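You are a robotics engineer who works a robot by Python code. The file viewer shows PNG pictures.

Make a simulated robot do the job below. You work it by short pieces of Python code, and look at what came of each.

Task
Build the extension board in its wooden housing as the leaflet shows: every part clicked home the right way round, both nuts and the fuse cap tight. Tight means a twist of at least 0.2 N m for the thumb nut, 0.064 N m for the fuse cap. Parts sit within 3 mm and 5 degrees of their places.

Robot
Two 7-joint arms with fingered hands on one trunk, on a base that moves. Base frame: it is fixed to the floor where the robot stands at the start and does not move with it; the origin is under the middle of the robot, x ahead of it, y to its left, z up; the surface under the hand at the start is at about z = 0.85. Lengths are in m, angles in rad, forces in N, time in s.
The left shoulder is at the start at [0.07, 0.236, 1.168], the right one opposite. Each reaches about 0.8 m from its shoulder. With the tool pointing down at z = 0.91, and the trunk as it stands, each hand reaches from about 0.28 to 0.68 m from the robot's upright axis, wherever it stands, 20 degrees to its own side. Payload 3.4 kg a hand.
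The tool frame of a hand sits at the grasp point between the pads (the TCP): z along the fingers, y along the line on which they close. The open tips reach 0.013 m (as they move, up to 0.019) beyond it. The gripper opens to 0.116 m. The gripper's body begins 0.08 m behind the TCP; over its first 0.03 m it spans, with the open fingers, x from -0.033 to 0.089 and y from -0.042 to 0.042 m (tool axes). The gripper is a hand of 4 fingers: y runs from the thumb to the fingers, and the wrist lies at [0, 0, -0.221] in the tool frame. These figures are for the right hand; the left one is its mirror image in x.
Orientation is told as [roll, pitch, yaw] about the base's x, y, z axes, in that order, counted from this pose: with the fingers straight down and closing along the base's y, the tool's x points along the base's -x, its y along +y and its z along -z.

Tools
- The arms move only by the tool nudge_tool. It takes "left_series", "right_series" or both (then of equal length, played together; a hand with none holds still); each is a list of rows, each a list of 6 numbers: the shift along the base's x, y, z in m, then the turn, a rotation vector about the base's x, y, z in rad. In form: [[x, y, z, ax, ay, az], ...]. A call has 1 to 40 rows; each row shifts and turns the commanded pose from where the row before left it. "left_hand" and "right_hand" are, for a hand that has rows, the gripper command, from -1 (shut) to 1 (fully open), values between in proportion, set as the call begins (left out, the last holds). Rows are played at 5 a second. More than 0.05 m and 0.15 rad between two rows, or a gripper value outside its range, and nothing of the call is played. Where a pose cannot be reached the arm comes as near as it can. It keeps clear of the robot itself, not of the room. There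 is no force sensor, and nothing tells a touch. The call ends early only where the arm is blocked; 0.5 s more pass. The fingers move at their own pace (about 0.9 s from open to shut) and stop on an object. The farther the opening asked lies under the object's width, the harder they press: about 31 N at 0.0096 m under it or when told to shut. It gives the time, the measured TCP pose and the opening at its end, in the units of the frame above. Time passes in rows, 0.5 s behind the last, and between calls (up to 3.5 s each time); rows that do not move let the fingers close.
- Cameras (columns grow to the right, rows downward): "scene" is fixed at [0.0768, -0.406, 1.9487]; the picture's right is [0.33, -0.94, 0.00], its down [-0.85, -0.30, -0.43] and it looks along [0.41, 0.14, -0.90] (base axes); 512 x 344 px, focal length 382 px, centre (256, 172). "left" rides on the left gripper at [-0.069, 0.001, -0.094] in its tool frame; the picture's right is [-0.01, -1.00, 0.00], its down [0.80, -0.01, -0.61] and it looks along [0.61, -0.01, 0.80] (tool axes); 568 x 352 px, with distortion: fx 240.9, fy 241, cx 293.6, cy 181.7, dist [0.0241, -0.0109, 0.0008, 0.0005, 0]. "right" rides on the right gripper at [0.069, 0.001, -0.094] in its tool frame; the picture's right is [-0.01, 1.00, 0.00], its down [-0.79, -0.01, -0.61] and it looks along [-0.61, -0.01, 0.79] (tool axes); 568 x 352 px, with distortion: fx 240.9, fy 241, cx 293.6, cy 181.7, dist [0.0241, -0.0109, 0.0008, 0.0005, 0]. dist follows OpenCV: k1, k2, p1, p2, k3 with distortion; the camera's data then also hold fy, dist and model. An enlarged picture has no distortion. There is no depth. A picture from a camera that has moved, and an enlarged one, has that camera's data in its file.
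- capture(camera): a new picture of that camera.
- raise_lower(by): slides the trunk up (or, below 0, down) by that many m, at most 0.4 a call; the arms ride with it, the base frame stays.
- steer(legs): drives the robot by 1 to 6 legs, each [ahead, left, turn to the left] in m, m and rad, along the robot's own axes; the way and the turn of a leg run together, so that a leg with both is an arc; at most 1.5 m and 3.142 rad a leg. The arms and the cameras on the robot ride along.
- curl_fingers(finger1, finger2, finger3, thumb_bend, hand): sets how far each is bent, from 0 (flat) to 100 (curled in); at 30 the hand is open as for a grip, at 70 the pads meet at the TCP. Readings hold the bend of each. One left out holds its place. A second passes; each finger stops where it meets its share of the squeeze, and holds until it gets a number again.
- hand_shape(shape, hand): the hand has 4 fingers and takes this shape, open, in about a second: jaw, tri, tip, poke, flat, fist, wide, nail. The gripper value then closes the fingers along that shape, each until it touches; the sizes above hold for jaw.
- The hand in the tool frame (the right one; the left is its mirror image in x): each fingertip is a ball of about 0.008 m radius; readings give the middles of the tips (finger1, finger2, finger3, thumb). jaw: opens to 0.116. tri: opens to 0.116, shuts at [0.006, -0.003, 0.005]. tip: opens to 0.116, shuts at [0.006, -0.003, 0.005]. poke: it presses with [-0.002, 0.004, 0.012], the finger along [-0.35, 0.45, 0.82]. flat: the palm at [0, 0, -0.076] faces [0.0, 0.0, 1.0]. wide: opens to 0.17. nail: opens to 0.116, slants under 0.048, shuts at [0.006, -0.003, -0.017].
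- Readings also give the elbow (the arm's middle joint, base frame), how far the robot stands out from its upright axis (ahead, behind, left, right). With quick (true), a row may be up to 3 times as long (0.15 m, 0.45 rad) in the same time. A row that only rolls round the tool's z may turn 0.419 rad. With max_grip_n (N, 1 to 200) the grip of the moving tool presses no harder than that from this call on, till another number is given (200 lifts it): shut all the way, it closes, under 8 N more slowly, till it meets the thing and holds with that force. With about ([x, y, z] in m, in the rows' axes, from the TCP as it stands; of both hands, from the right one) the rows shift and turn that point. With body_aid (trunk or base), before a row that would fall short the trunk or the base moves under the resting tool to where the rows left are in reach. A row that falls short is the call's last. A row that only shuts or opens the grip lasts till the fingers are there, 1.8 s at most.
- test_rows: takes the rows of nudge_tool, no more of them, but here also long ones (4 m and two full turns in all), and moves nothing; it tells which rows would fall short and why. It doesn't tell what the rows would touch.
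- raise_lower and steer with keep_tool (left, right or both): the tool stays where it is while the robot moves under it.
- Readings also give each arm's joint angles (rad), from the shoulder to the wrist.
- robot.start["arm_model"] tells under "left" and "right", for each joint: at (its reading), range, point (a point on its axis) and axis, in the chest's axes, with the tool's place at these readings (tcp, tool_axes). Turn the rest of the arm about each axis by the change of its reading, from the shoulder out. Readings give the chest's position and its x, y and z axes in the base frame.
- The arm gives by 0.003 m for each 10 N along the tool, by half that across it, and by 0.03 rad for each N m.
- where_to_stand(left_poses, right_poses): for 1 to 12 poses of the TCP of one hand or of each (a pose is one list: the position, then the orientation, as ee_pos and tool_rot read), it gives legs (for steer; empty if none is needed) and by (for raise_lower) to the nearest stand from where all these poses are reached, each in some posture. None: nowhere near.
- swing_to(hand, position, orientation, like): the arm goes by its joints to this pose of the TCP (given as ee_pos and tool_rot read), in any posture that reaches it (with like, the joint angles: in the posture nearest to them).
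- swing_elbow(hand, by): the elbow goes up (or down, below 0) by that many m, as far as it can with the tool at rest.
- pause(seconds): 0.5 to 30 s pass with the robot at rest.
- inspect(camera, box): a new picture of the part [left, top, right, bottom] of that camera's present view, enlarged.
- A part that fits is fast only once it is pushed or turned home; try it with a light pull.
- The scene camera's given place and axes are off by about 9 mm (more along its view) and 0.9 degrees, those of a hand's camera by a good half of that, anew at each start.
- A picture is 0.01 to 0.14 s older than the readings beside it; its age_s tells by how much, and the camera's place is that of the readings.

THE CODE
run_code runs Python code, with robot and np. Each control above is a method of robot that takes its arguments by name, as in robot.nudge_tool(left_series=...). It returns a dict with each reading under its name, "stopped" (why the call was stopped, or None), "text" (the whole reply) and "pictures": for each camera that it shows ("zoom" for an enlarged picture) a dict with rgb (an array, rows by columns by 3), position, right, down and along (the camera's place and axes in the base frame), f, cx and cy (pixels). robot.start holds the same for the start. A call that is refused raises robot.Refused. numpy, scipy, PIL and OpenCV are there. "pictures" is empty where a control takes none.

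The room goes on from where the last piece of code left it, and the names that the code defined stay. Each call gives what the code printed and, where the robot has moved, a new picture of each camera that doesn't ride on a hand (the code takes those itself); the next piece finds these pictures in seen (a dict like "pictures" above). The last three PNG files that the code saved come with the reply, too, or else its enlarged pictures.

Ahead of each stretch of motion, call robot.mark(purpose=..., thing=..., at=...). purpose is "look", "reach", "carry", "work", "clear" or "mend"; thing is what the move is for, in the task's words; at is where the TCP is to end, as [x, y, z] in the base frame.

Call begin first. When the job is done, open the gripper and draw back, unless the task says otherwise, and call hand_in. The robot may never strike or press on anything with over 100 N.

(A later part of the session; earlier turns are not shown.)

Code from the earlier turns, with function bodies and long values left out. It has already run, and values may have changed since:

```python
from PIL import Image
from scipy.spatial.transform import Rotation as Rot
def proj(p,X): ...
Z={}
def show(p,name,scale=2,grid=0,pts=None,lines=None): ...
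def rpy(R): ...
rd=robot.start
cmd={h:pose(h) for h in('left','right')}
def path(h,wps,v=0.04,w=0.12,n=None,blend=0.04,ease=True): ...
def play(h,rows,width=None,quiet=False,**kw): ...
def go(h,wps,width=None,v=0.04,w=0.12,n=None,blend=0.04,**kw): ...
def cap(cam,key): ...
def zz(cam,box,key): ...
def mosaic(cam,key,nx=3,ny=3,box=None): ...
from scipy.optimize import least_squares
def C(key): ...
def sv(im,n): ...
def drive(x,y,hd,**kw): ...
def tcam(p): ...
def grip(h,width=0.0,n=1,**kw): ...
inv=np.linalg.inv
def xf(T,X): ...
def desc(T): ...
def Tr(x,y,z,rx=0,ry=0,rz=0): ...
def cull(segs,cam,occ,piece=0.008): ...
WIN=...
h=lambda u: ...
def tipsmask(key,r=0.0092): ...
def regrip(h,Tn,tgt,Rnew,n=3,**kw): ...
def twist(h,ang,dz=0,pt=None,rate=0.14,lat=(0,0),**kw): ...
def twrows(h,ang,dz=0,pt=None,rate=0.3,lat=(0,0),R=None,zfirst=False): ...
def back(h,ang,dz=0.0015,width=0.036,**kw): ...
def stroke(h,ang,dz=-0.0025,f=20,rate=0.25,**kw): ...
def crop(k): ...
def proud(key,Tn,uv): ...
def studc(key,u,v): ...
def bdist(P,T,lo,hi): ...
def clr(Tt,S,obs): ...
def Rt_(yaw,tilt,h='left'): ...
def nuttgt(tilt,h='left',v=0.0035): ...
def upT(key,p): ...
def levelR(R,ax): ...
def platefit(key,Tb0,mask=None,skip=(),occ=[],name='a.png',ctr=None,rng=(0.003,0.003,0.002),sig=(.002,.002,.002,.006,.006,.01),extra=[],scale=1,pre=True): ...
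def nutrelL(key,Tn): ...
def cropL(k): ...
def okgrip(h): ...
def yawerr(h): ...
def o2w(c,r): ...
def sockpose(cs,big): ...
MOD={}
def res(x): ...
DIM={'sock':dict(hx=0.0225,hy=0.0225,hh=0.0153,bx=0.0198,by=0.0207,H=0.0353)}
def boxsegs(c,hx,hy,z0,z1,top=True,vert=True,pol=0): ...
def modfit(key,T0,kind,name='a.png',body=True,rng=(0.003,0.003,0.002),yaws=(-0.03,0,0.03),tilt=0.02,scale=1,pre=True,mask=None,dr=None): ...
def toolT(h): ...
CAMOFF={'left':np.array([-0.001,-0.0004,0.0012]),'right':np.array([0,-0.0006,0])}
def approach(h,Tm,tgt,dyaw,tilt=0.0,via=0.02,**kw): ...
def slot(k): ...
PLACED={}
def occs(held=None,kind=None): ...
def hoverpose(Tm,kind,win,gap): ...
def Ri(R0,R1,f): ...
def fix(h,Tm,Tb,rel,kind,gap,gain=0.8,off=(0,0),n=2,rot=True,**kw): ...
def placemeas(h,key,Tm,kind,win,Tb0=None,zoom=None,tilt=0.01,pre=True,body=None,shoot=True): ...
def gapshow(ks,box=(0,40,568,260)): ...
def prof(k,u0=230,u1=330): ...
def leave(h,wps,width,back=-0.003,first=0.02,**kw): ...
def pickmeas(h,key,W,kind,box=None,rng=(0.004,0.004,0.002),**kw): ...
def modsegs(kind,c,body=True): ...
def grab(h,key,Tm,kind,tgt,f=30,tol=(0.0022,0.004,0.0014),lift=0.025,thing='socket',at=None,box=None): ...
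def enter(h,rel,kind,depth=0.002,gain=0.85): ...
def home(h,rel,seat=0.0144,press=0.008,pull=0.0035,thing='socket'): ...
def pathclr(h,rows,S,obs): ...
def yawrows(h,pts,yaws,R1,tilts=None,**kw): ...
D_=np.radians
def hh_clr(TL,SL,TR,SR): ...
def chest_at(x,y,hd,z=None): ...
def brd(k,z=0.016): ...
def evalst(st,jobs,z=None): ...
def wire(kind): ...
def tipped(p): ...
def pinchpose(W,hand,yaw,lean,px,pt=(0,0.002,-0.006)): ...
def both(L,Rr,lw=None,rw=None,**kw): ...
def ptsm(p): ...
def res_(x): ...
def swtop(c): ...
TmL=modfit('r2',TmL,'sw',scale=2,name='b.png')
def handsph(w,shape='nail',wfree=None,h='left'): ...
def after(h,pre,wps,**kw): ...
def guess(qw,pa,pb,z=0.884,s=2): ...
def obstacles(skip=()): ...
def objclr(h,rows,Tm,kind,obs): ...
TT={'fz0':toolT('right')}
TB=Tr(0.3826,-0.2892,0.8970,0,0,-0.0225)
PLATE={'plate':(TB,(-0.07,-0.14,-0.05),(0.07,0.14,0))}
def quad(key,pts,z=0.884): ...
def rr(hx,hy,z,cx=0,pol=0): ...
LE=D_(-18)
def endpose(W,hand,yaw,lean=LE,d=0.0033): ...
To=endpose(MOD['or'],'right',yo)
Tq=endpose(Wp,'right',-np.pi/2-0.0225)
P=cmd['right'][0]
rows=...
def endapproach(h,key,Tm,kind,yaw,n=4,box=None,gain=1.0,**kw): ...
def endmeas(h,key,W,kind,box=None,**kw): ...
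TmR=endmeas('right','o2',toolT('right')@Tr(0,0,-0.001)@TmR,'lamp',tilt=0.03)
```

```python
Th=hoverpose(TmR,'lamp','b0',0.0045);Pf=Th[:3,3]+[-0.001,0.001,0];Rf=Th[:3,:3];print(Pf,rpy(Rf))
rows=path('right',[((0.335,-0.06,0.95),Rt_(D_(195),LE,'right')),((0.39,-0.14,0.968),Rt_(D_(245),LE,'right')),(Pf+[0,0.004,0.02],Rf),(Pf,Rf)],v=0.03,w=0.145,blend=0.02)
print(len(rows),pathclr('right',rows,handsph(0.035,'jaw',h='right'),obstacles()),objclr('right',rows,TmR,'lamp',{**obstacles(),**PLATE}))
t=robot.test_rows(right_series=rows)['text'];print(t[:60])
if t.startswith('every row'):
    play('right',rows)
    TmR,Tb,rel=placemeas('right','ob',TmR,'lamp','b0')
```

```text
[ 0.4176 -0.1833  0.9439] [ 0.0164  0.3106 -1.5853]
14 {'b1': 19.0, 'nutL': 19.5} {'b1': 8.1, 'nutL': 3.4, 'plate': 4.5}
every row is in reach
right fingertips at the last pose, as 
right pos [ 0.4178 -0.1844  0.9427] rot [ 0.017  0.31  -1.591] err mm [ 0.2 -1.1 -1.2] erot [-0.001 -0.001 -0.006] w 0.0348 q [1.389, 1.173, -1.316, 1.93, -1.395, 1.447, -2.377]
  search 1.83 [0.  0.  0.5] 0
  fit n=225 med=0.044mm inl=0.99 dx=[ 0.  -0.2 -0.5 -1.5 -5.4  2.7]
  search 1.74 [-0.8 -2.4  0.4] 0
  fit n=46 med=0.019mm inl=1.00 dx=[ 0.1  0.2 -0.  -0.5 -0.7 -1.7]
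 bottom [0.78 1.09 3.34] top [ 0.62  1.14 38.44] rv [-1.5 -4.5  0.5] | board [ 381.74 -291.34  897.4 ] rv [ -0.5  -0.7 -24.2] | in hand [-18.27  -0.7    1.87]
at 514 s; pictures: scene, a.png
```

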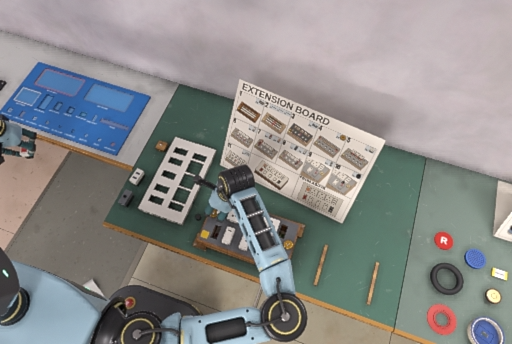

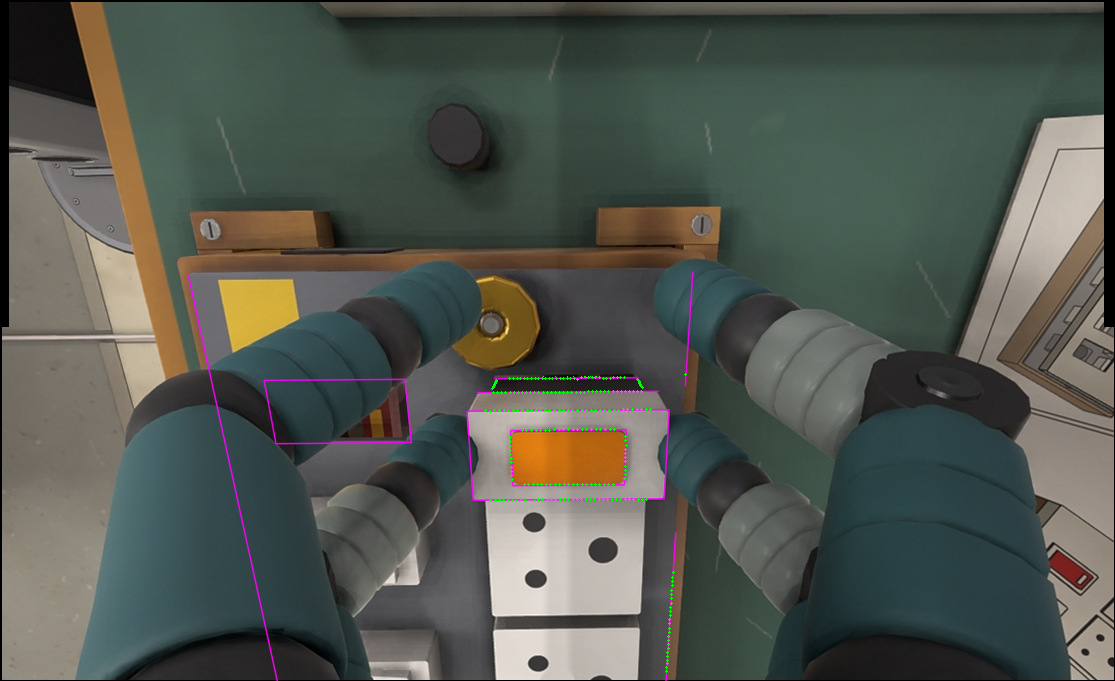

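```python
for k in PLACED: PLACED[k]=(PLACED[k][0],slot(k)@Tr(0,0,0.0150))
def placedsegs(c,occ_held=[],only=None):
    out=[]
    for k,(kd,T) in PLACED.items():
        if only and k not in only: continue
        D=DIM[kd];cm=xf(inv(T),c);s=modsegs(kd,cm,body=False);s=[x for x in s if x[0][2]>-0.001 and x[1][2]>-0.001]
        s=[(xf(T,np.array(a)),xf(T,np.array(b)),p) for a,b,p in s];oo=[]
        for k2,(kd2,T2) in PLACED.items():
            if k2!=k: D2=DIM[kd2];oo.append((T2,(-D2['hx'],-D2['hy'],-D2['hh']),(D2['hx'],D2['hy'],D2.get('over',0))))
        out+=cull(s,c,oo+occ_held,piece=0.005)
    return out
def placemeas(h,key,Tm,kind,win,Tb0=None,zoom=None,tilt=0.01,pre=True,body=None,shoot=True,only=None):
    if shoot: mosaic(h,key,2,2,zoom or [60,0,520,285])
    Tt=toolT(h);q=tcam(Z[key]);dr={}
    Tb0=inv(Tt)@TB if Tb0 is None else Tb0
    rel0=inv(Tb0)@Tm;D=DIM[kind];gap=rel0[2,3]-D['H']
    body=gap>-0.0005 if body is None else body
    Tm=modfit(key,Tm,kind,name=None,body=body,rng=(0.001,0.001,0.001),yaws=(0,),tilt=tilt if body else 0.003,dr=dr,pre=pre)
    oc=occs(inv(Tb0)@Tm,kind);ex=placedsegs(xf(inv(Tb0),q['position']),oc[-2:],only)
    Tb=platefit(key,Tb0,None,skip=tuple(PLACED),occ=oc,name='a.png',ctr=slot(win)[:3,3],rng=(0.004,0.004,0.002),extra=ex)
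    im=np.array(Image.open('a.png'));ch=(dr[key]!=Z[key]['rgb']).any(-1);im[ch]=dr[key][ch];sv(im,'a.png')
    rel=inv(Tb@slot(win))@Tm;b=xf(rel,np.array([0,0,-D['H']]))
    print(' bottom',np.round(b*1000,2),'top',np.round(rel[:3,3]*1000,2),'rv',np.round(Rot.from_matrix(rel[:3,:3]).as_rotvec()*1000,1),'| board',desc(Tt@Tb),'| in hand',np.round(Tm[:3,3]*1000,2))
    return Tm,Tb,rel
TmR,Tb,rel=placemeas('right','ob',TmR,'lamp','b0',shoot=False)
zz('right',[245,135,345,197],'obz');q=tcam(Z['obz']);cx,cy,hx,hy=WIN['b'][0]
show(q,'b.png',2,lines=[xf(Tb,np.array([(cx-hx,cy-hy,0),(cx+hx,cy-hy,0),(cx+hx,cy+hy,0),(cx-hx,cy+hy,0),(cx-hx,cy-hy,0)]))])
zz('right',[215,25,275,75],'capz');TT['capz']=toolT('right');show(Z['capz'],'c.png',2)
```

```text
  search 1.84 [0. 0. 0.] 0
  fit n=225 med=0.046mm inl=0.99 dx=[-0.  -0.  -0.   0.  -1.   0.3]
  search 1.92 [-0.8 -1.2  0.4] 0
  fit n=179 med=0.047mm inl=0.97 dx=[ 0.1  0.1  0.2  0.6  3.5 -1.1]
 bottom [ 0.82 -0.02  3.14] top [ 0.49  0.08 38.23] rv [-2.6 -9.7  0.1] | board [ 381.78 -290.26  897.64] rv [  0.7   3.5 -23.6] | in hand [-18.28  -0.71   1.87]
at 514 s; pictures: a.png, b.png, c.png
```

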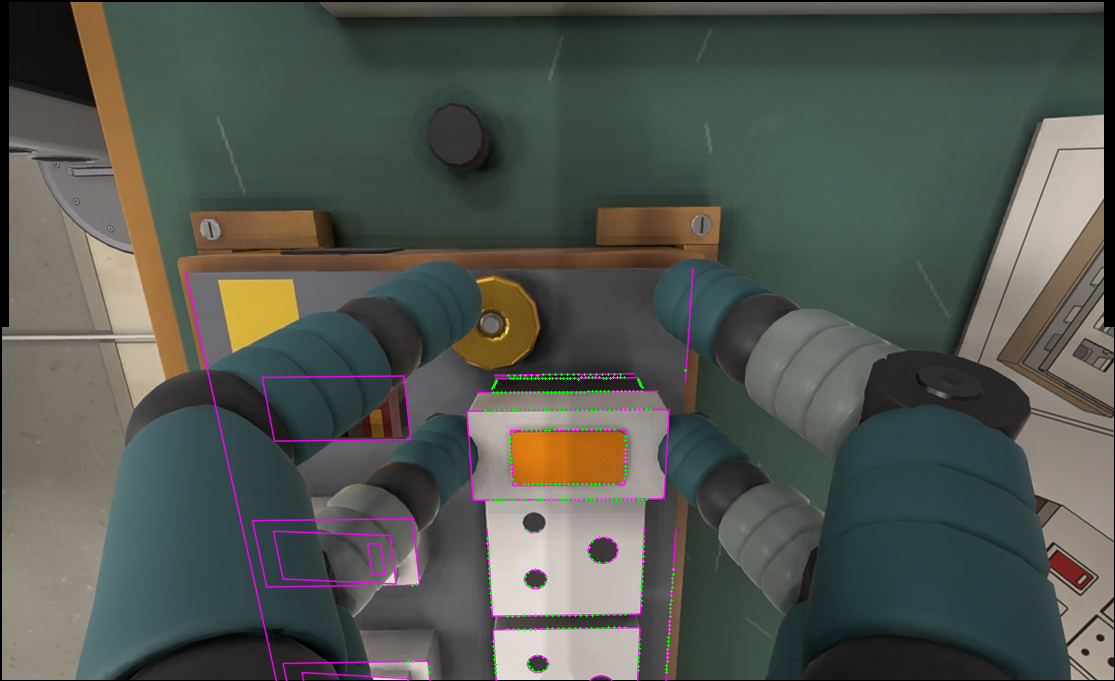

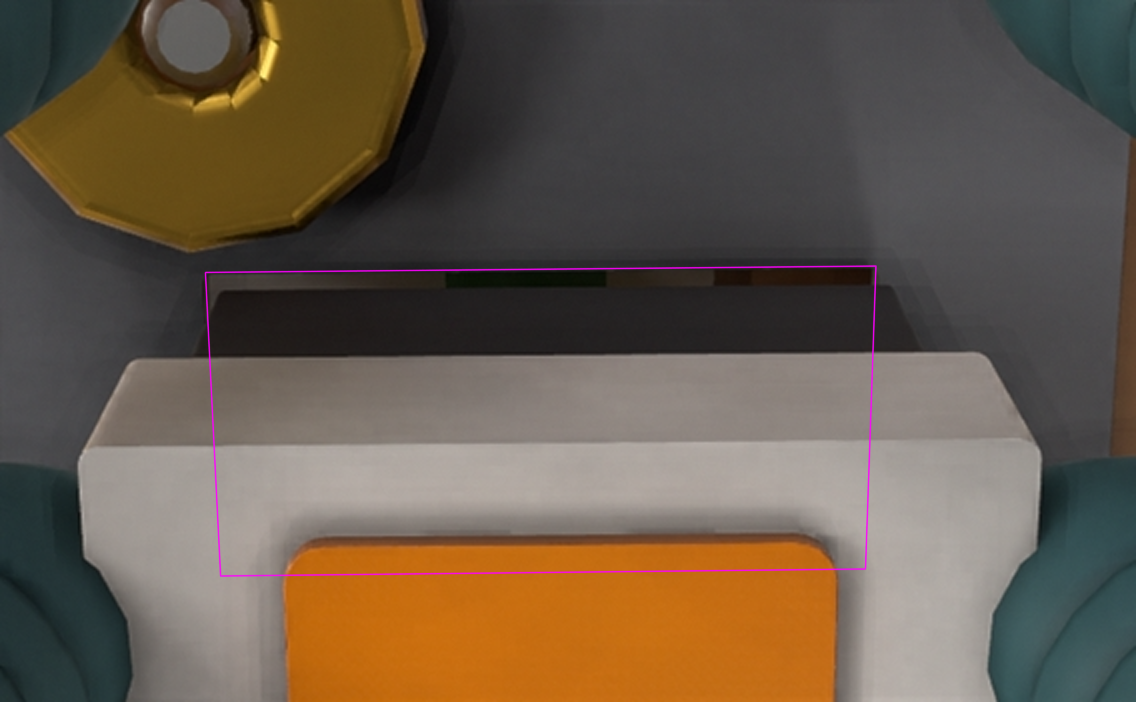

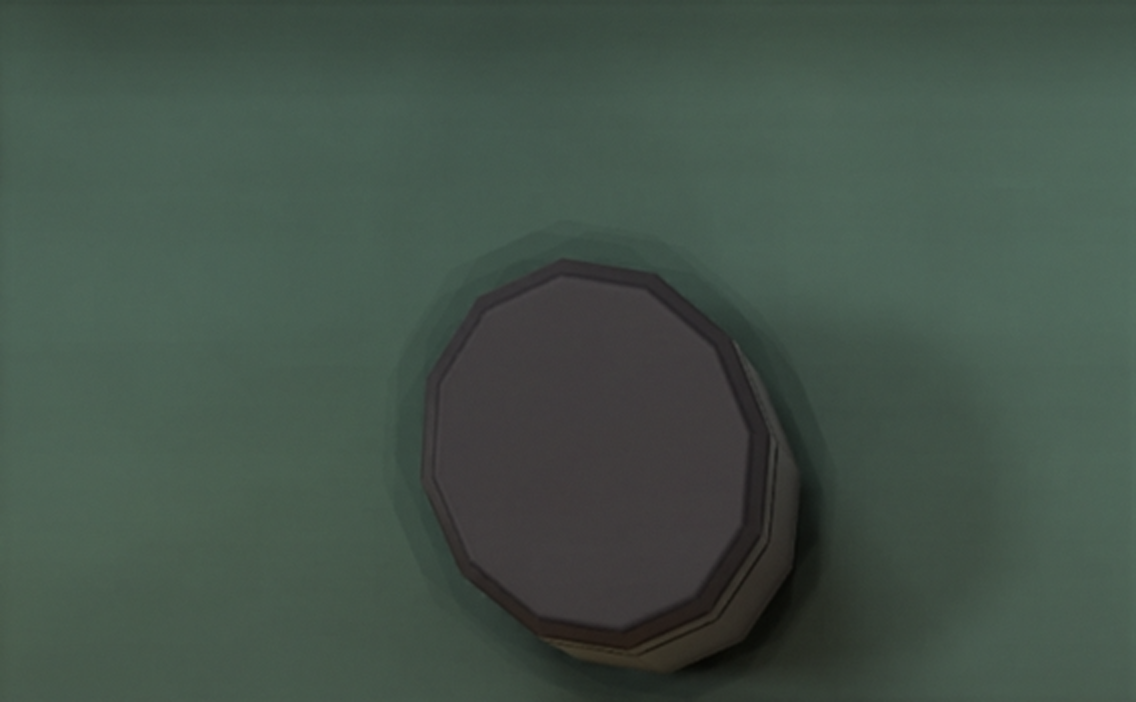

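```python
enter('right',rel,'lamp',depth=0.003,gain=0.8)
TmR,Tb,rel=placemeas('right','ob2',TmR,'lamp','b0',body=False)
```

```text
right pos [ 0.4185 -0.1842  0.9366] rot [ 0.017  0.31  -1.591] err mm [ 1.6 -0.9 -1.2] erot [-0.001 -0.001 -0.006] w 0.0343 q [1.375, 1.175, -1.323, 1.932, -1.405, 1.433, -2.381]
  search 1.89 [0. 0. 0.] 0
  fit n=174 med=0.032mm inl=0.95 dx=[-0.   0.1  0.2 -3.5 -0.   0.3]
  search 1.93 [ 0.  -1.6  0.8] 0
  fit n=177 med=0.046mm inl=0.99 dx=[ 0.2  0.3 -0.3 -2.9  5.  -0.3]
 bottom [ 0.33 -0.33 -2.97] top [-0.03 -0.21 32.13] rv [ -3.2 -10.3  -0.1] | board [ 382.75 -290.53  897.92] rv [ -2.8   5.1 -22.8] | in hand [-18.18  -0.72   1.75]
at 515 s; pictures: scene, a.png
```

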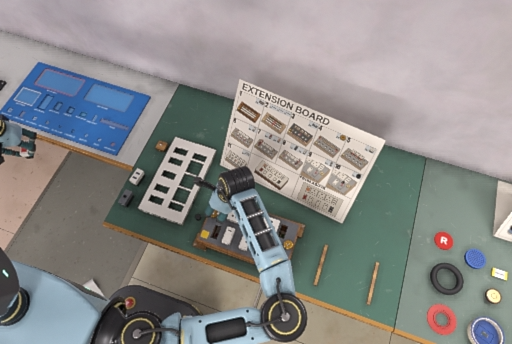

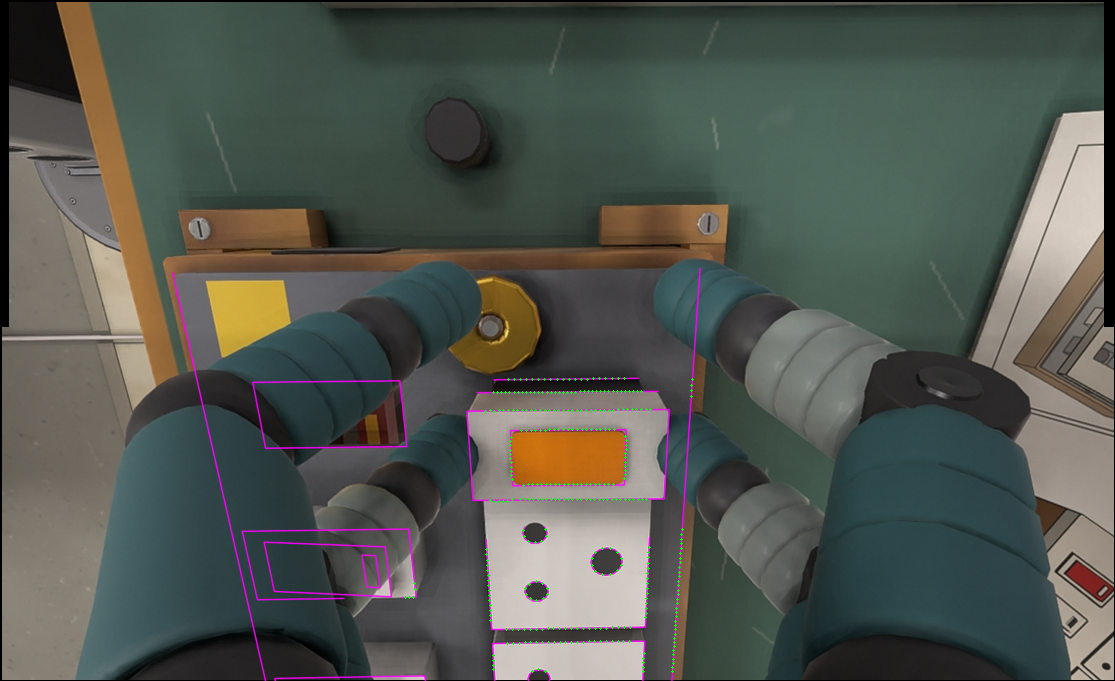

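```python
home('right',rel,seat=0.0150,thing='orange lamp')
TmR,Tb,rel=placemeas('right','ob3',TmR,'lamp','b0',body=False);print(rd['right_fingertips'])
```

```text
right pos [ 0.4174 -0.1855  0.9177] rot [ 0.015  0.303 -1.59 ] err mm [ 0.5 -2.2  5. ] erot [-0.008  0.001 -0.004] w 0.0344 q [1.339, 1.171, -1.339, 1.925, -1.436, 1.398, -2.393]
right pos [ 0.4168 -0.1849  0.9197] rot [ 0.012  0.31  -1.591] err mm [-0.1 -1.6 -4.5] erot [-0.001  0.004 -0.004] w 0.0342 q [1.339, 1.178, -1.344, 1.934, -1.433, 1.386, -2.393]
 give [-1.2  5.  -4.5] rose 2.0
  search 1.94 [ 0.  0. -1.] 0
  fit n=175 med=0.032mm inl=0.94 dx=[ 0.3  0.   0.6 -1.4  0.2  3.2]
  search 1.9 [-0.8 -0.8  1.2] 0
  fit n=134 med=0.030mm inl=0.99 dx=[ 0.   0.4 -0.3 -5.6  6.6 -1.7]
 bottom [  0.26  -0.28 -20.04] top [-0.07 -0.29 15.06] rv [ 0.2 -9.2  4.3] | board [ 381.69 -289.49  898.6 ] rv [ -5.6   6.6 -24.2] | in hand [-18.28  -0.45   2.14]
[[0.0192, 0.0251, 0.0049], [-0.0192, 0.0274, 0.0047], [-0.0193, -0.0278, 0.0047], [0.0171, -0.0245, 0.0047]]
at 518 s; pictures: scene, a.png
```

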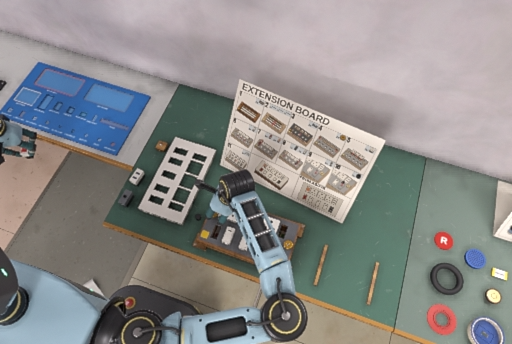

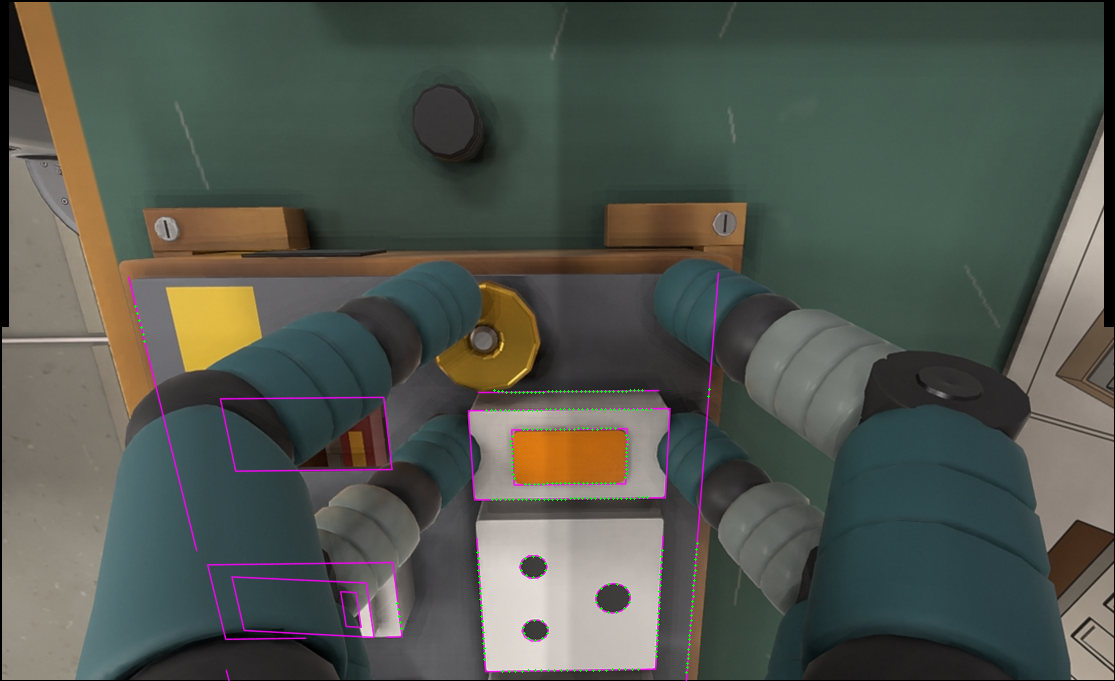

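```python
PLACED['b0']=('lamp',slot('b0')@Tr(0,0,0.0150))
B2=(-0.02,-0.34,0.0)
evalst(B2,[('left','s0',brd('s0'),178,9),('left','fuse',(0.594,0.082,0.875),0,-10),('left','usb',(0.442,0.118,0.893),83,-18),('left','hold',(0.368,0.118,0.893),86,-18),('left','s4',brd('s4')+[0,-0.019,0.006],-90,-18)])
P=cmd['right'][0];pre=[[0,0,-.003,0,0,0],[0,0,.001,0,0,0],[0,0,.008,0,0,0],[0,0,.016,0,0,0]]
Pk=np.array([0.385,-0.235,0.98])
rows=after('right',pre,[(P+[-0.005,-0.005,0.045],None),(Pk,Rt_(D_(250),0,'right'))],v=0.03,w=0.12,blend=0.02)
print(len(rows),pathclr('right',rows,handsph(0.054,'jaw',h='right'),obstacles(('b0',))))
robot.mark(purpose='clear',thing='orange lamp',at=[float(x) for x in Pk])
play('right',rows,width=0.054)
Th=hoverpose(TmL,'sw','s0',0.004);robot.mark(purpose='carry',thing='red switch',at=[float(x) for x in Th[:3,3]])
drive(*B2)
zz('left',[170,70,420,225],'r3');TmL=modfit('r3',TmL,'sw',scale=2,name='a.png');print(desc(TmL),rd['left_fingertips'])
```

```text
(-0.02, -0.34, 0.0)
  left s0 [ 1.34  0.92 -1.38  2.33 -1.83  1.63  2.91] 0.0 [0.23 0.09 1.11]
  left fuse [ 1.41  0.84 -1.45  0.93 -1.67  1.33 -1.49] 0.0 [0.25 0.08 1.11]
  left usb [ 1.02  1.28 -1.05  1.74 -2.02  1.68  0.28] 0.0 [0.15 0.15 1.1 ]
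  left hold [ 0.65  1.55 -0.77  2.04 -1.93  1.61  0.43] 0.0 [0.08 0.17 1.13]
  left s4 [ 1.48  0.41 -1.53  1.96 -1.64  1.29 -1.6 ] 0.0 [ 0.31 -0.03  1.12]
11 {'b1': 12.8, 's1': 17.3, 's1_top': 18.7, 'nutL': 6.8}
right pos [ 0.3855 -0.2358  0.9815] rot [-0.001 -0.001 -1.924] err mm [ 0.5 -0.8  1.5] erot [-0.001  0.001 -0.004] w 0.0531 q [1.497, 1.203, -1.304, 2.044, -1.504, 1.758, -1.946]
base [-0.0208, -0.3355, 0.013] chest [-0.0156, -0.3331, 1.1443] t 524.2
left pos [0.3977 0.0362 0.9734] rot [ 0.001  0.154 -2.692] err mm [0. 0. 0.] erot [0. 0. 0.] w 0.0165 q [1.73, 1.466, -1.583, 2.087, -1.62, 1.611, 2.623]
  elbow [0.1025, 0.1729, 1.1566]
right pos [ 0.4015 -0.6069  0.9809] rot [ 0.     0.001 -1.908] err mm [0. 0. 0.] erot [0. 0. 0.] w 0.0531 q [1.497, 1.203, -1.304, 2.044, -1.504, 1.758, -1.948]
  elbow [0.1807, -0.8155, 1.1431]
  search 1.83 [ 0.5  1.  -0.5] 2
  fit n=158 med=0.053mm inl=0.89 dx=[ -0.6  -0.    0.8 -33.  -11.2 -41.1]
[-1.11  0.23 -1.07] rv [3128.3  -38.2  237.2] [[-0.0188, 0.0172, 0.0037], [0.0187, 0.0158, 0.0044], [0.019, -0.0151, 0.0038], [-0.0186, -0.0155, 0.0037]]
at 524 s; pictures: scene, a.png
```

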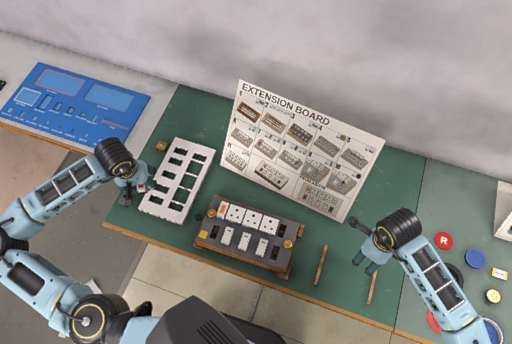

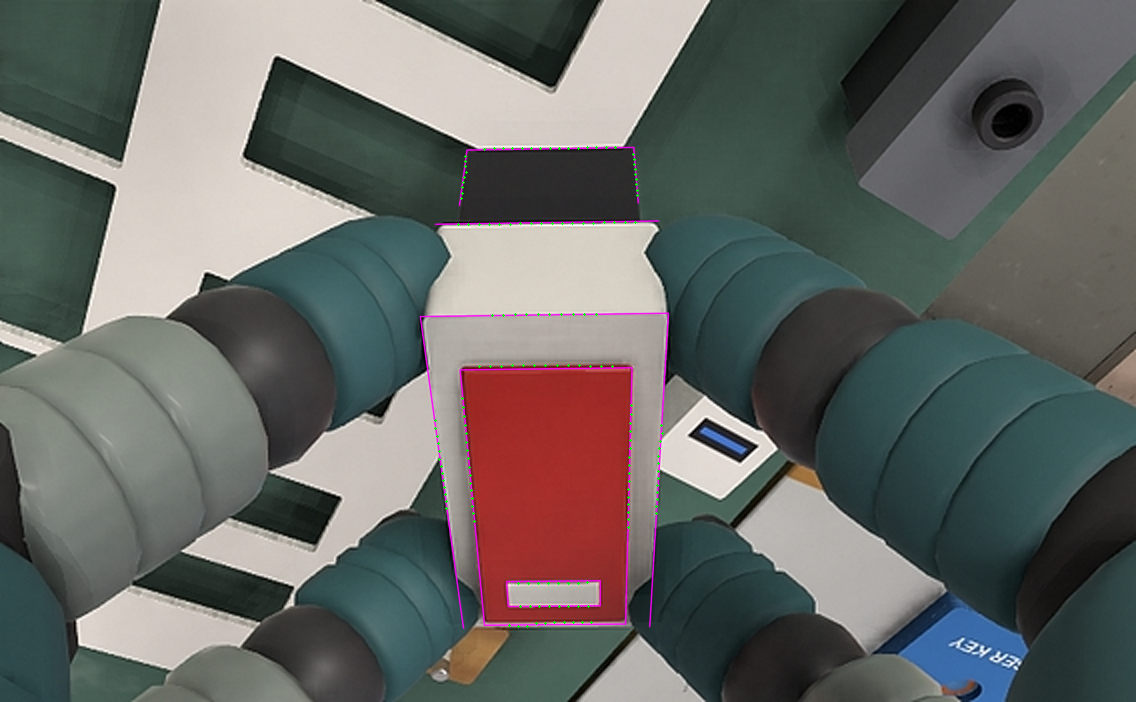

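```python
TB=Tr(0.3828,-0.2888,0.8967,0,0,-0.021);PLATE={'plate':(TB,(-0.07,-0.13,-0.05),(0.07,0.13,0))}
TmL0=TmL.copy();TmL0[:3,3]-=CAMOFF['left']
for top in(0.032,0.029,0.026,0.023,0.02):
    T=TB@slot('s0')@Tr(0,0,top)@inv(TmL0)
    print(top,[{k:v for k,v in clr(T,handsph(w,'jaw'),{**obstacles(),**PLATE}).items() if v<8} for w in(0.0165,0.026)])
Th=hoverpose(TmL,'sw','s0',0.0045);Pf=Th[:3,3]+[0.001,0,-0.001];Rf=Th[:3,:3];print(Pf,rpy(Rf))
rows=path('left',[((0.365,-0.12,0.962),Rt_(D_(186),D_(9),'left')),(Pf+[0,0.008,0.018],Rf),(Pf,Rf)],v=0.035,w=0.12,blend=0.02)
print(len(rows),pathclr('left',rows,handsph(0.017,'jaw'),obstacles()),objclr('left',rows,TmL,'sw',{**obstacles(),**PLATE}))
print(robot.test_rows(left_series=rows+[[0,0,-0.025,0,0,0]])['text'][:300])
```

```text
0.032 [{'s1': 6.5, 's1_top': 6.6}, {'s1': 2.6, 's1_top': 2.8}]
0.029 [{'s1': 4.5, 's1_top': 4.7, 'plate': 7.1}, {'s1': 1.0, 's1_top': 1.3, 'plate': 7.1}]
0.026 [{'s1': 2.9, 's1_top': 3.1, 'plate': 4.1}, {'s1': -0.9, 's1_top': -0.4, 'plate': 4.1}]
0.023 [{'s1': 0.9, 's1_top': 0.9, 'plate': 1.1}, {'s1': -2.4, 's1_top': -1.7, 'plate': 1.1}]
0.02 [{'s1': -0.7, 's1_top': -1.4, 'plate': -1.9}, {'s1': -4.4, 's1_top': -3.4, 'plate': -1.9}]
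[ 0.354  -0.1989  0.9344] [-0.0059  0.1513  3.0957]
10 {'b1': 18.9, 's1': 11.1, 's1_top': 10.6, 'b0': 19.0, 'b0_top': 23.7, 'nutL': 18.7} {'nutL': 14.9, 'plate': 3.5}
every row is in reach
left fingertips at the last pose, as now bent (base frame): [[0.335, -0.213, 0.901], [0.372, -0.214, 0.907], [0.374, -0.183, 0.907], [0.336, -0.181, 0.901]]
at 524 s; pictures: scene
```

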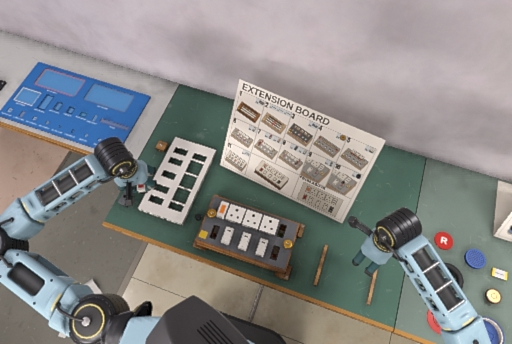

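```python
play('left',rows)
TmL,Tb,rel=placemeas('left','rs',TmL,'sw','s0')
```

```text
left pos [ 0.3548 -0.1985  0.9414] rot [-0.012  0.161  3.093] err mm [0.8 0.4 7. ] erot [ 0.006 -0.01  -0.002] w 0.0175 q [1.663, 0.869, -1.606, 2.3, -1.662, 1.538, 2.944]
  search 1.71 [ 0.5 -0.5  0. ] 0
  fit n=146 med=0.050mm inl=0.91 dx=[ -0.4  -0.1   0.6  28.2 -15.5   0.5]
  search 1.21 [ 0.8 -4.   2. ] 0
  fit n=123 med=0.136mm inl=0.63 dx=[-0.8 -0.2  0.5  9.2 -6.3  6.1]
 bottom [4.07 4.15 8.35] top [ 3.35  3.32 43.43] rv [ 23.9 -20.3 -15.5] | board [ 383.98 -292.58  898.56] rv [ 9.1 -6.4 -6.9] | in hand [-0.88  0.82 -1.63]
at 527 s; pictures: scene, a.png
```

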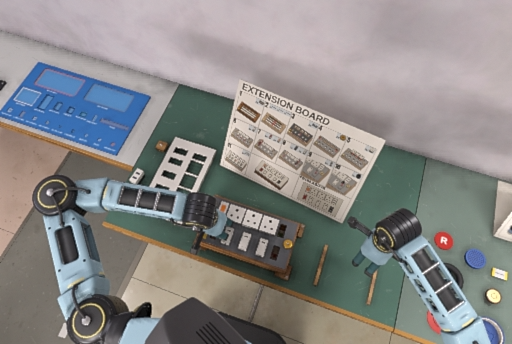

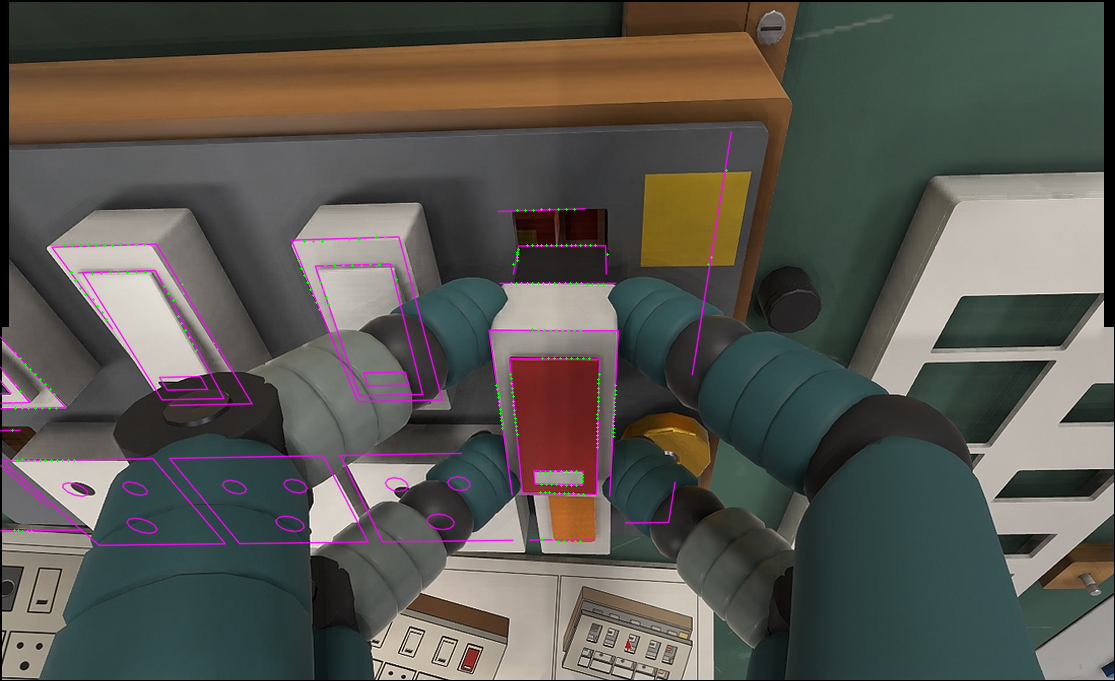

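```python
def placemeas(h,key,Tm,kind,win,Tb0=None,zoom=None,tilt=0.01,pre=True,body=None,shoot=True,only=None,rng=(0.004,0.004,0.003)):
    if shoot: mosaic(h,key,2,2,zoom or [60,0,520,285])
    Tt=toolT(h);q=tcam(Z[key]);dr={}
    Tb0=inv(Tt)@TB if Tb0 is None else Tb0
    rel0=inv(Tb0)@Tm;D=DIM[kind];gap=rel0[2,3]-D['H']
    body=gap>-0.0005 if body is None else body
    Tm=modfit(key,Tm,kind,name=None,body=body,rng=(0.001,0.001,0.001),yaws=(0,),tilt=tilt if body else 0.003,dr=dr,pre=pre)
    oc=occs(inv(Tb0)@Tm,kind);ex=placedsegs(xf(inv(Tb0),q['position']),oc[-2:],only)
    Tb=platefit(key,Tb0,None,skip=tuple(PLACED),occ=oc,name='a.png',ctr=slot(win)[:3,3],rng=rng,extra=ex)
    im=np.array(Image.open('a.png'));ch=(dr[key]!=Z[key]['rgb']).any(-1);im[ch]=dr[key][ch];sv(im,'a.png')
    rel=inv(Tb@slot(win))@Tm;b=xf(rel,np.array([0,0,-D['H']]))
    print(' bottom',np.round(b*1000,2),'top',np.round(rel[:3,3]*1000,2),'rv',np.round(Rot.from_matrix(rel[:3,:3]).as_rotvec()*1000,1),'| board',desc(Tt@Tb),'| in hand',np.round(Tm[:3,3]*1000,2))
    return Tm,Tb,rel
Tm_,Tb,rel=placemeas('left','rs',TmL,'sw','s0',shoot=False,rng=(0.007,0.007,0.007))
print(rd['chest position'],rd['robot x, y, heading'],desc(toolT('left')))
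```

```text
search 1.8 [-0.5  0.5  1. ] 0
  fit n=159 med=0.046mm inl=0.87 dx=[ 0.4 -0.5 -0.8 17.5 -2.1  1.6]
  search 1.45 [-0.2 -3.4  4.2] 0
  fit n=140 med=0.107mm inl=0.73 dx=[-0.5  0.2  0.6 10.4  6.1  4.5]
 bottom [4.55 3.73 6.25] top [ 3.33  2.32 41.3 ] rv [ 40.4 -34.7  -3.7] | board [ 382.46 -291.8   900.41] rv [ 10.4   6.  -16.5] | in hand [-0.99  0.81 -1.84]
[-0.0179, -0.3339, 1.1452] [-0.0208, -0.3354, 0.013] [ 355.96 -199.68  941.19] rv [-3123.     74.7  -253.9]
at 527 s; pictures: a.png
```

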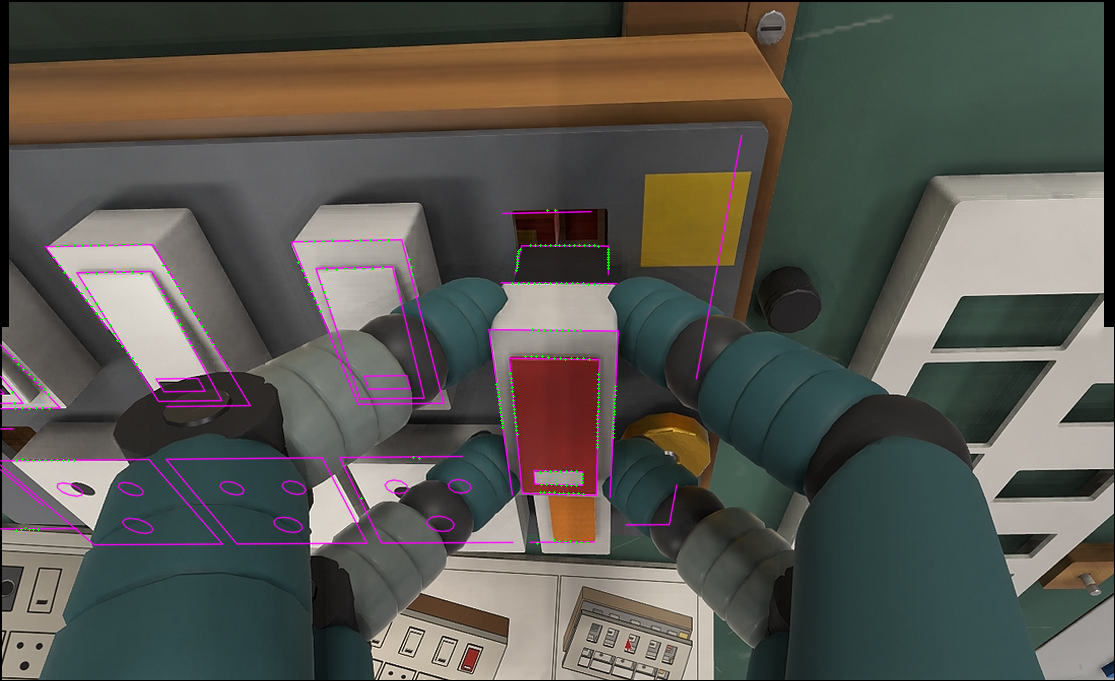

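```python
q=tcam(Z['rs']);Tt=toolT('left')
cx,cy,hx,hy=WIN['s'][0]
PP=[((cx-hx,cy-hy,0),(512,210)),((cx-hx,cy+hy,0),(606,208)),((-0.068,0.128,0),(769,126)),((-0.0554,0.039,0.015),(292,241)),((-0.0554,0.061,0.015),(416,238)),((-0.0554,-0.011,0.015),(47,248)),((-0.0554,0.011,0.015),(160,245)),((0.0555,0.078,0.015),(541,553)),((0.0555,0.1,0.015),(611,553)),((-0.0554,0.039,0),(325,205)),((-0.0554,0.061,0),(421,202))]
T0=inv(Tt)@TB
r=least_squares(lambda x:(proj(q,xf(T0@Tr(*x),np.array([a for a,b in PP])))-np.array([b for a,b in PP])).ravel(),np.zeros(6),x_scale=1e-3);print(np.round(r.x*1000,1),np.round(r.fun,1))
Tm_,Tb,rel=placemeas('left','rs',TmL,'sw','s0',Tb0=T0@Tr(*r.x),shoot=False,rng=(0.0012,0.0012,0.0012))
print(Z['rs']['position'],Z['_']['position'],Z['_'].get('age_s'))
```

```text
[-1.3  1.3  7.3 29.7 -8.  21.9] [ 2.7  1.1  1.8  0.4 -2.2 -0.7  4.7 -0.1 -6.1 -0.2  1.2 -0.5 -3.9 -0.4  1.6 -0.4 -1.  -0.2 -2.7  0.6  4.8  0.4]
  search 1.8 [-0.5  0.5  1. ] 0
  fit n=159 med=0.046mm inl=0.87 dx=[ 0.4 -0.5 -0.8 17.5 -2.1  1.6]
  search 1.52 [0.  0.  0.8] 0
  fit n=178 med=0.083mm inl=0.70 dx=[-0.8  0.   0.8 12.  10.1  7.8]
 bottom [ 7.98 -0.08 -0.1 ] top [ 6.88 -0.38 34.98] rv [  8.9 -31.2 -20.8] | board [ 380.69 -287.51  904.16] rv [41.6  1.8  0.9] | in hand [-0.99  0.81 -1.84]
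[ 0.2721 -0.1967  1.0233] [ 0.2721 -0.1967  1.0233] 0.048
at 527 s; pictures: a.png
```

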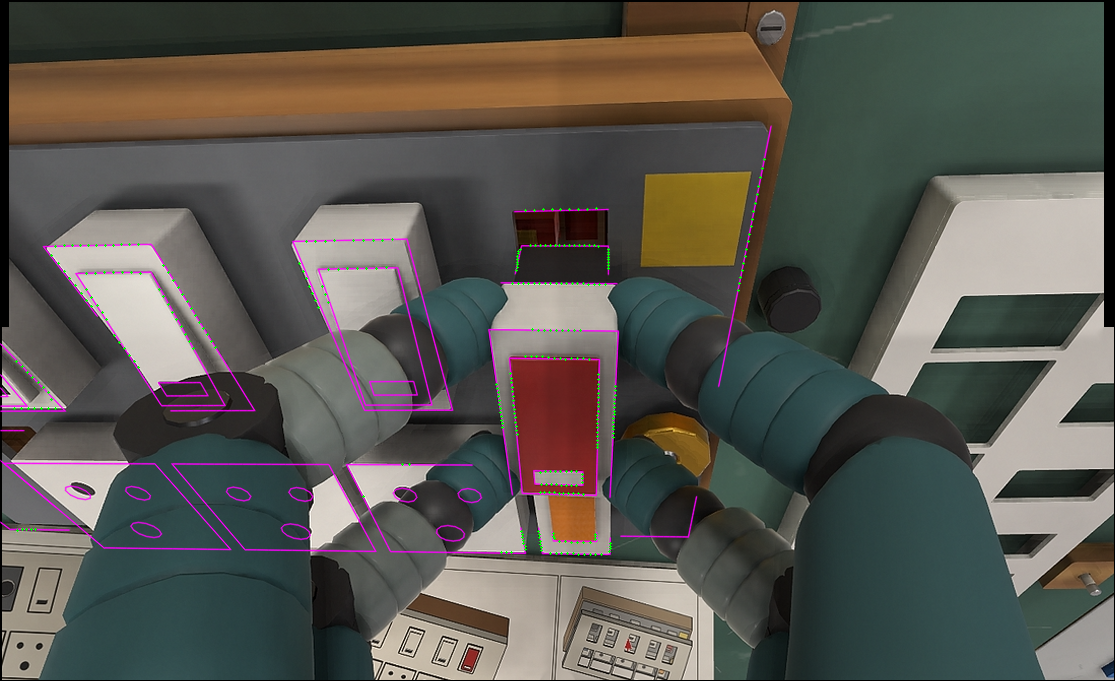

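```python
cap('left','rs1');show(Z['rs1'],'b.png',2);print(Z['rs1']['position'],Z['rs1'].get('age_s'))
Tm_,Tb,rel=placemeas('left','rs',TmL,'sw','s0',rng=(0.006,0.006,0.006))
```

```text
[ 0.2721 -0.1967  1.0233] 0.048
  search 1.81 [-0.5  0.5  1. ] 0
  fit n=160 med=0.051mm inl=0.87 dx=[ 0.4 -0.5 -0.8 17.3 -1.9  1.9]
  search 1.46 [ 0.  -3.6  4. ] 0
  fit n=144 med=0.105mm inl=0.74 dx=[-0.7  0.5  0.9 10.7  6.4  4.8]
 bottom [4.61 3.68 6.17] top [ 3.38  2.28 41.22] rv [ 39.8 -34.8  -3.8] | board [ 382.42 -291.74  900.44] rv [ 10.8   6.3 -16.2] | in hand [-0.99  0.81 -1.83]
at 527 s; pictures: b.png, a.png
```

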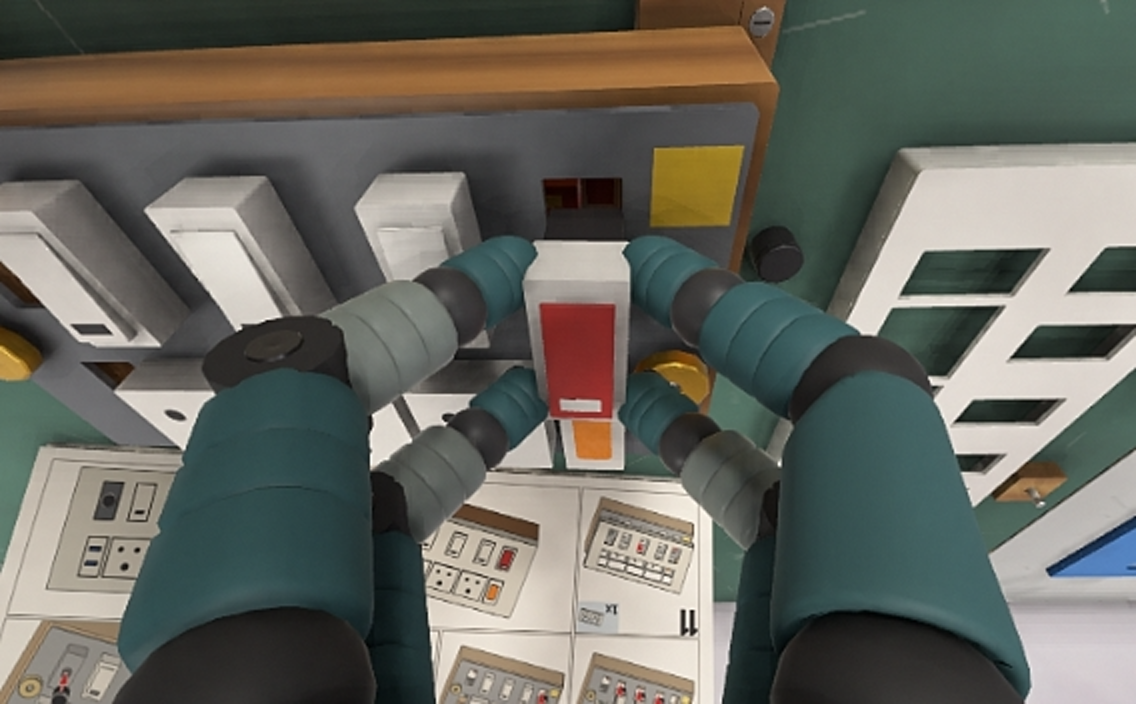

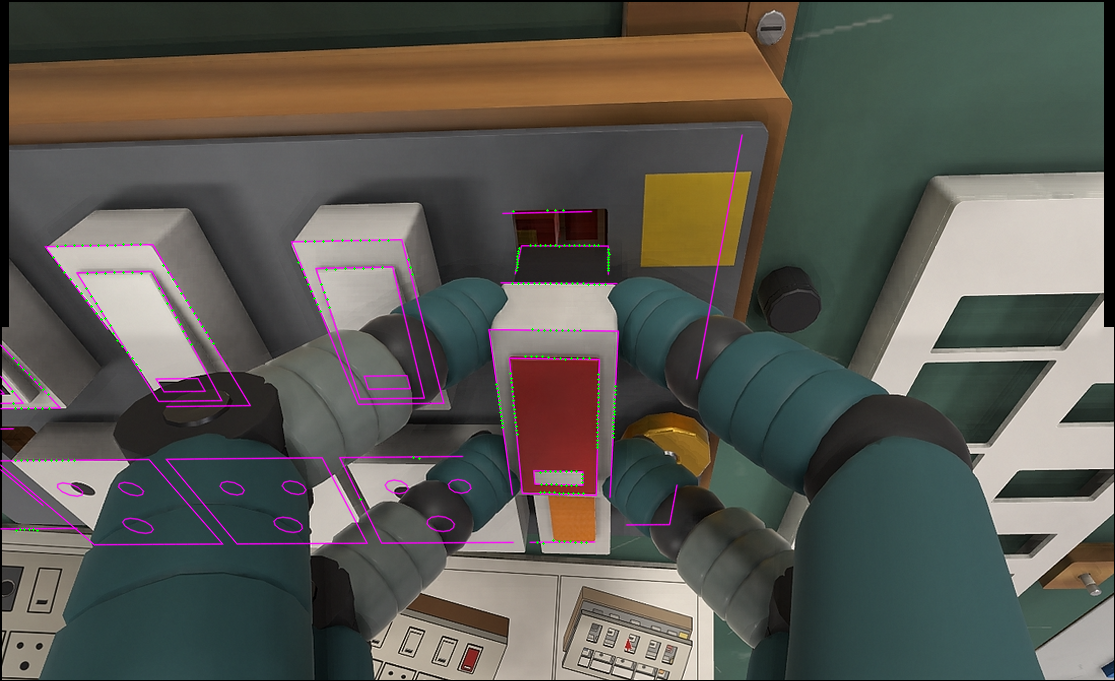

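```python
zz('scene',[180,185,320,285],'hb');q=C('hb')
L=[xf(TB,np.array([(-0.068,-0.128,0),(0.068,-0.128,0),(0.068,0.128,0),(-0.068,0.128,0),(-0.068,-0.128,0)]))]
for k,(kd,T) in PLACED.items():
    D=DIM[kd];L.append(xf(TB@T,np.array([(-D['hx'],-D['hy'],0),(D['hx'],-D['hy'],0),(D['hx'],D['hy'],0),(-D['hx'],D['hy'],0),(-D['hx'],-D['hy'],0)])))
show(q,'a.png',2,lines=L)
zz('scene',[185,195,250,245],'hb2');show(C('hb2'),'b.png',2,lines=[xf(toolT('left')@TmL,np.array(l)) for l in wire('sw')]+L)
print(rd['text'][:1500])
```

```text
time: 526.7
left_ee_pos: [0.3548, -0.1985, 0.9414]
left_tool_rot: [-0.012, 0.161, 3.093]
left_width: 0.0175
left_shape: jaw
left_bend: [64.0, 65.0, 66.0, 65.0]
left_fingertips: [[-0.0188, 0.0172, 0.0037], [0.0187, 0.0158, 0.0044], [0.0188, -0.0157, 0.0032], [-0.0188, -0.0146, 0.0039]]
left_joint angles: [1.663, 0.869, -1.606, 2.3, -1.662, 1.538, 2.944]
left_elbow: [0.2435, 0.1019, 1.1622]
right_ee_pos: [0.4003, -0.6083, 0.9814]
right_tool_rot: [0.002, 0.001, -1.908]
right_width: 0.0531
right_shape: jaw
right_bend: [52.0, 52.0, 52.0, 51.0]
right_fingertips: [[0.0188, 0.0358, 0.0054], [-0.0186, 0.0342, 0.0043], [-0.019, -0.0347, 0.0033], [0.018, -0.0354, 0.0056]]
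right_joint angles: [1.499, 1.203, -1.304, 2.042, -1.503, 1.758, -1.948]
right_elbow: [0.1837, -0.8137, 1.1429]
left joints allow a turn about the tool's z of: [5.934, 0.0]
trunk travel left (down, up): [-0.652, 0.288]
robot x, y, heading: [-0.0208, -0.3354, 0.013]
stands out: [0.486, 0.263, 0.488, 0.55]
chest position: [-0.0179, -0.3339, 1.1452]
chest axes: [[0.9999, 0.0127, -0.0002], [-0.0127, 0.9999, 0.0004], [0.0002, -0.0004, 1.0]]
at 527 s; pictures: a.png, b.png
```

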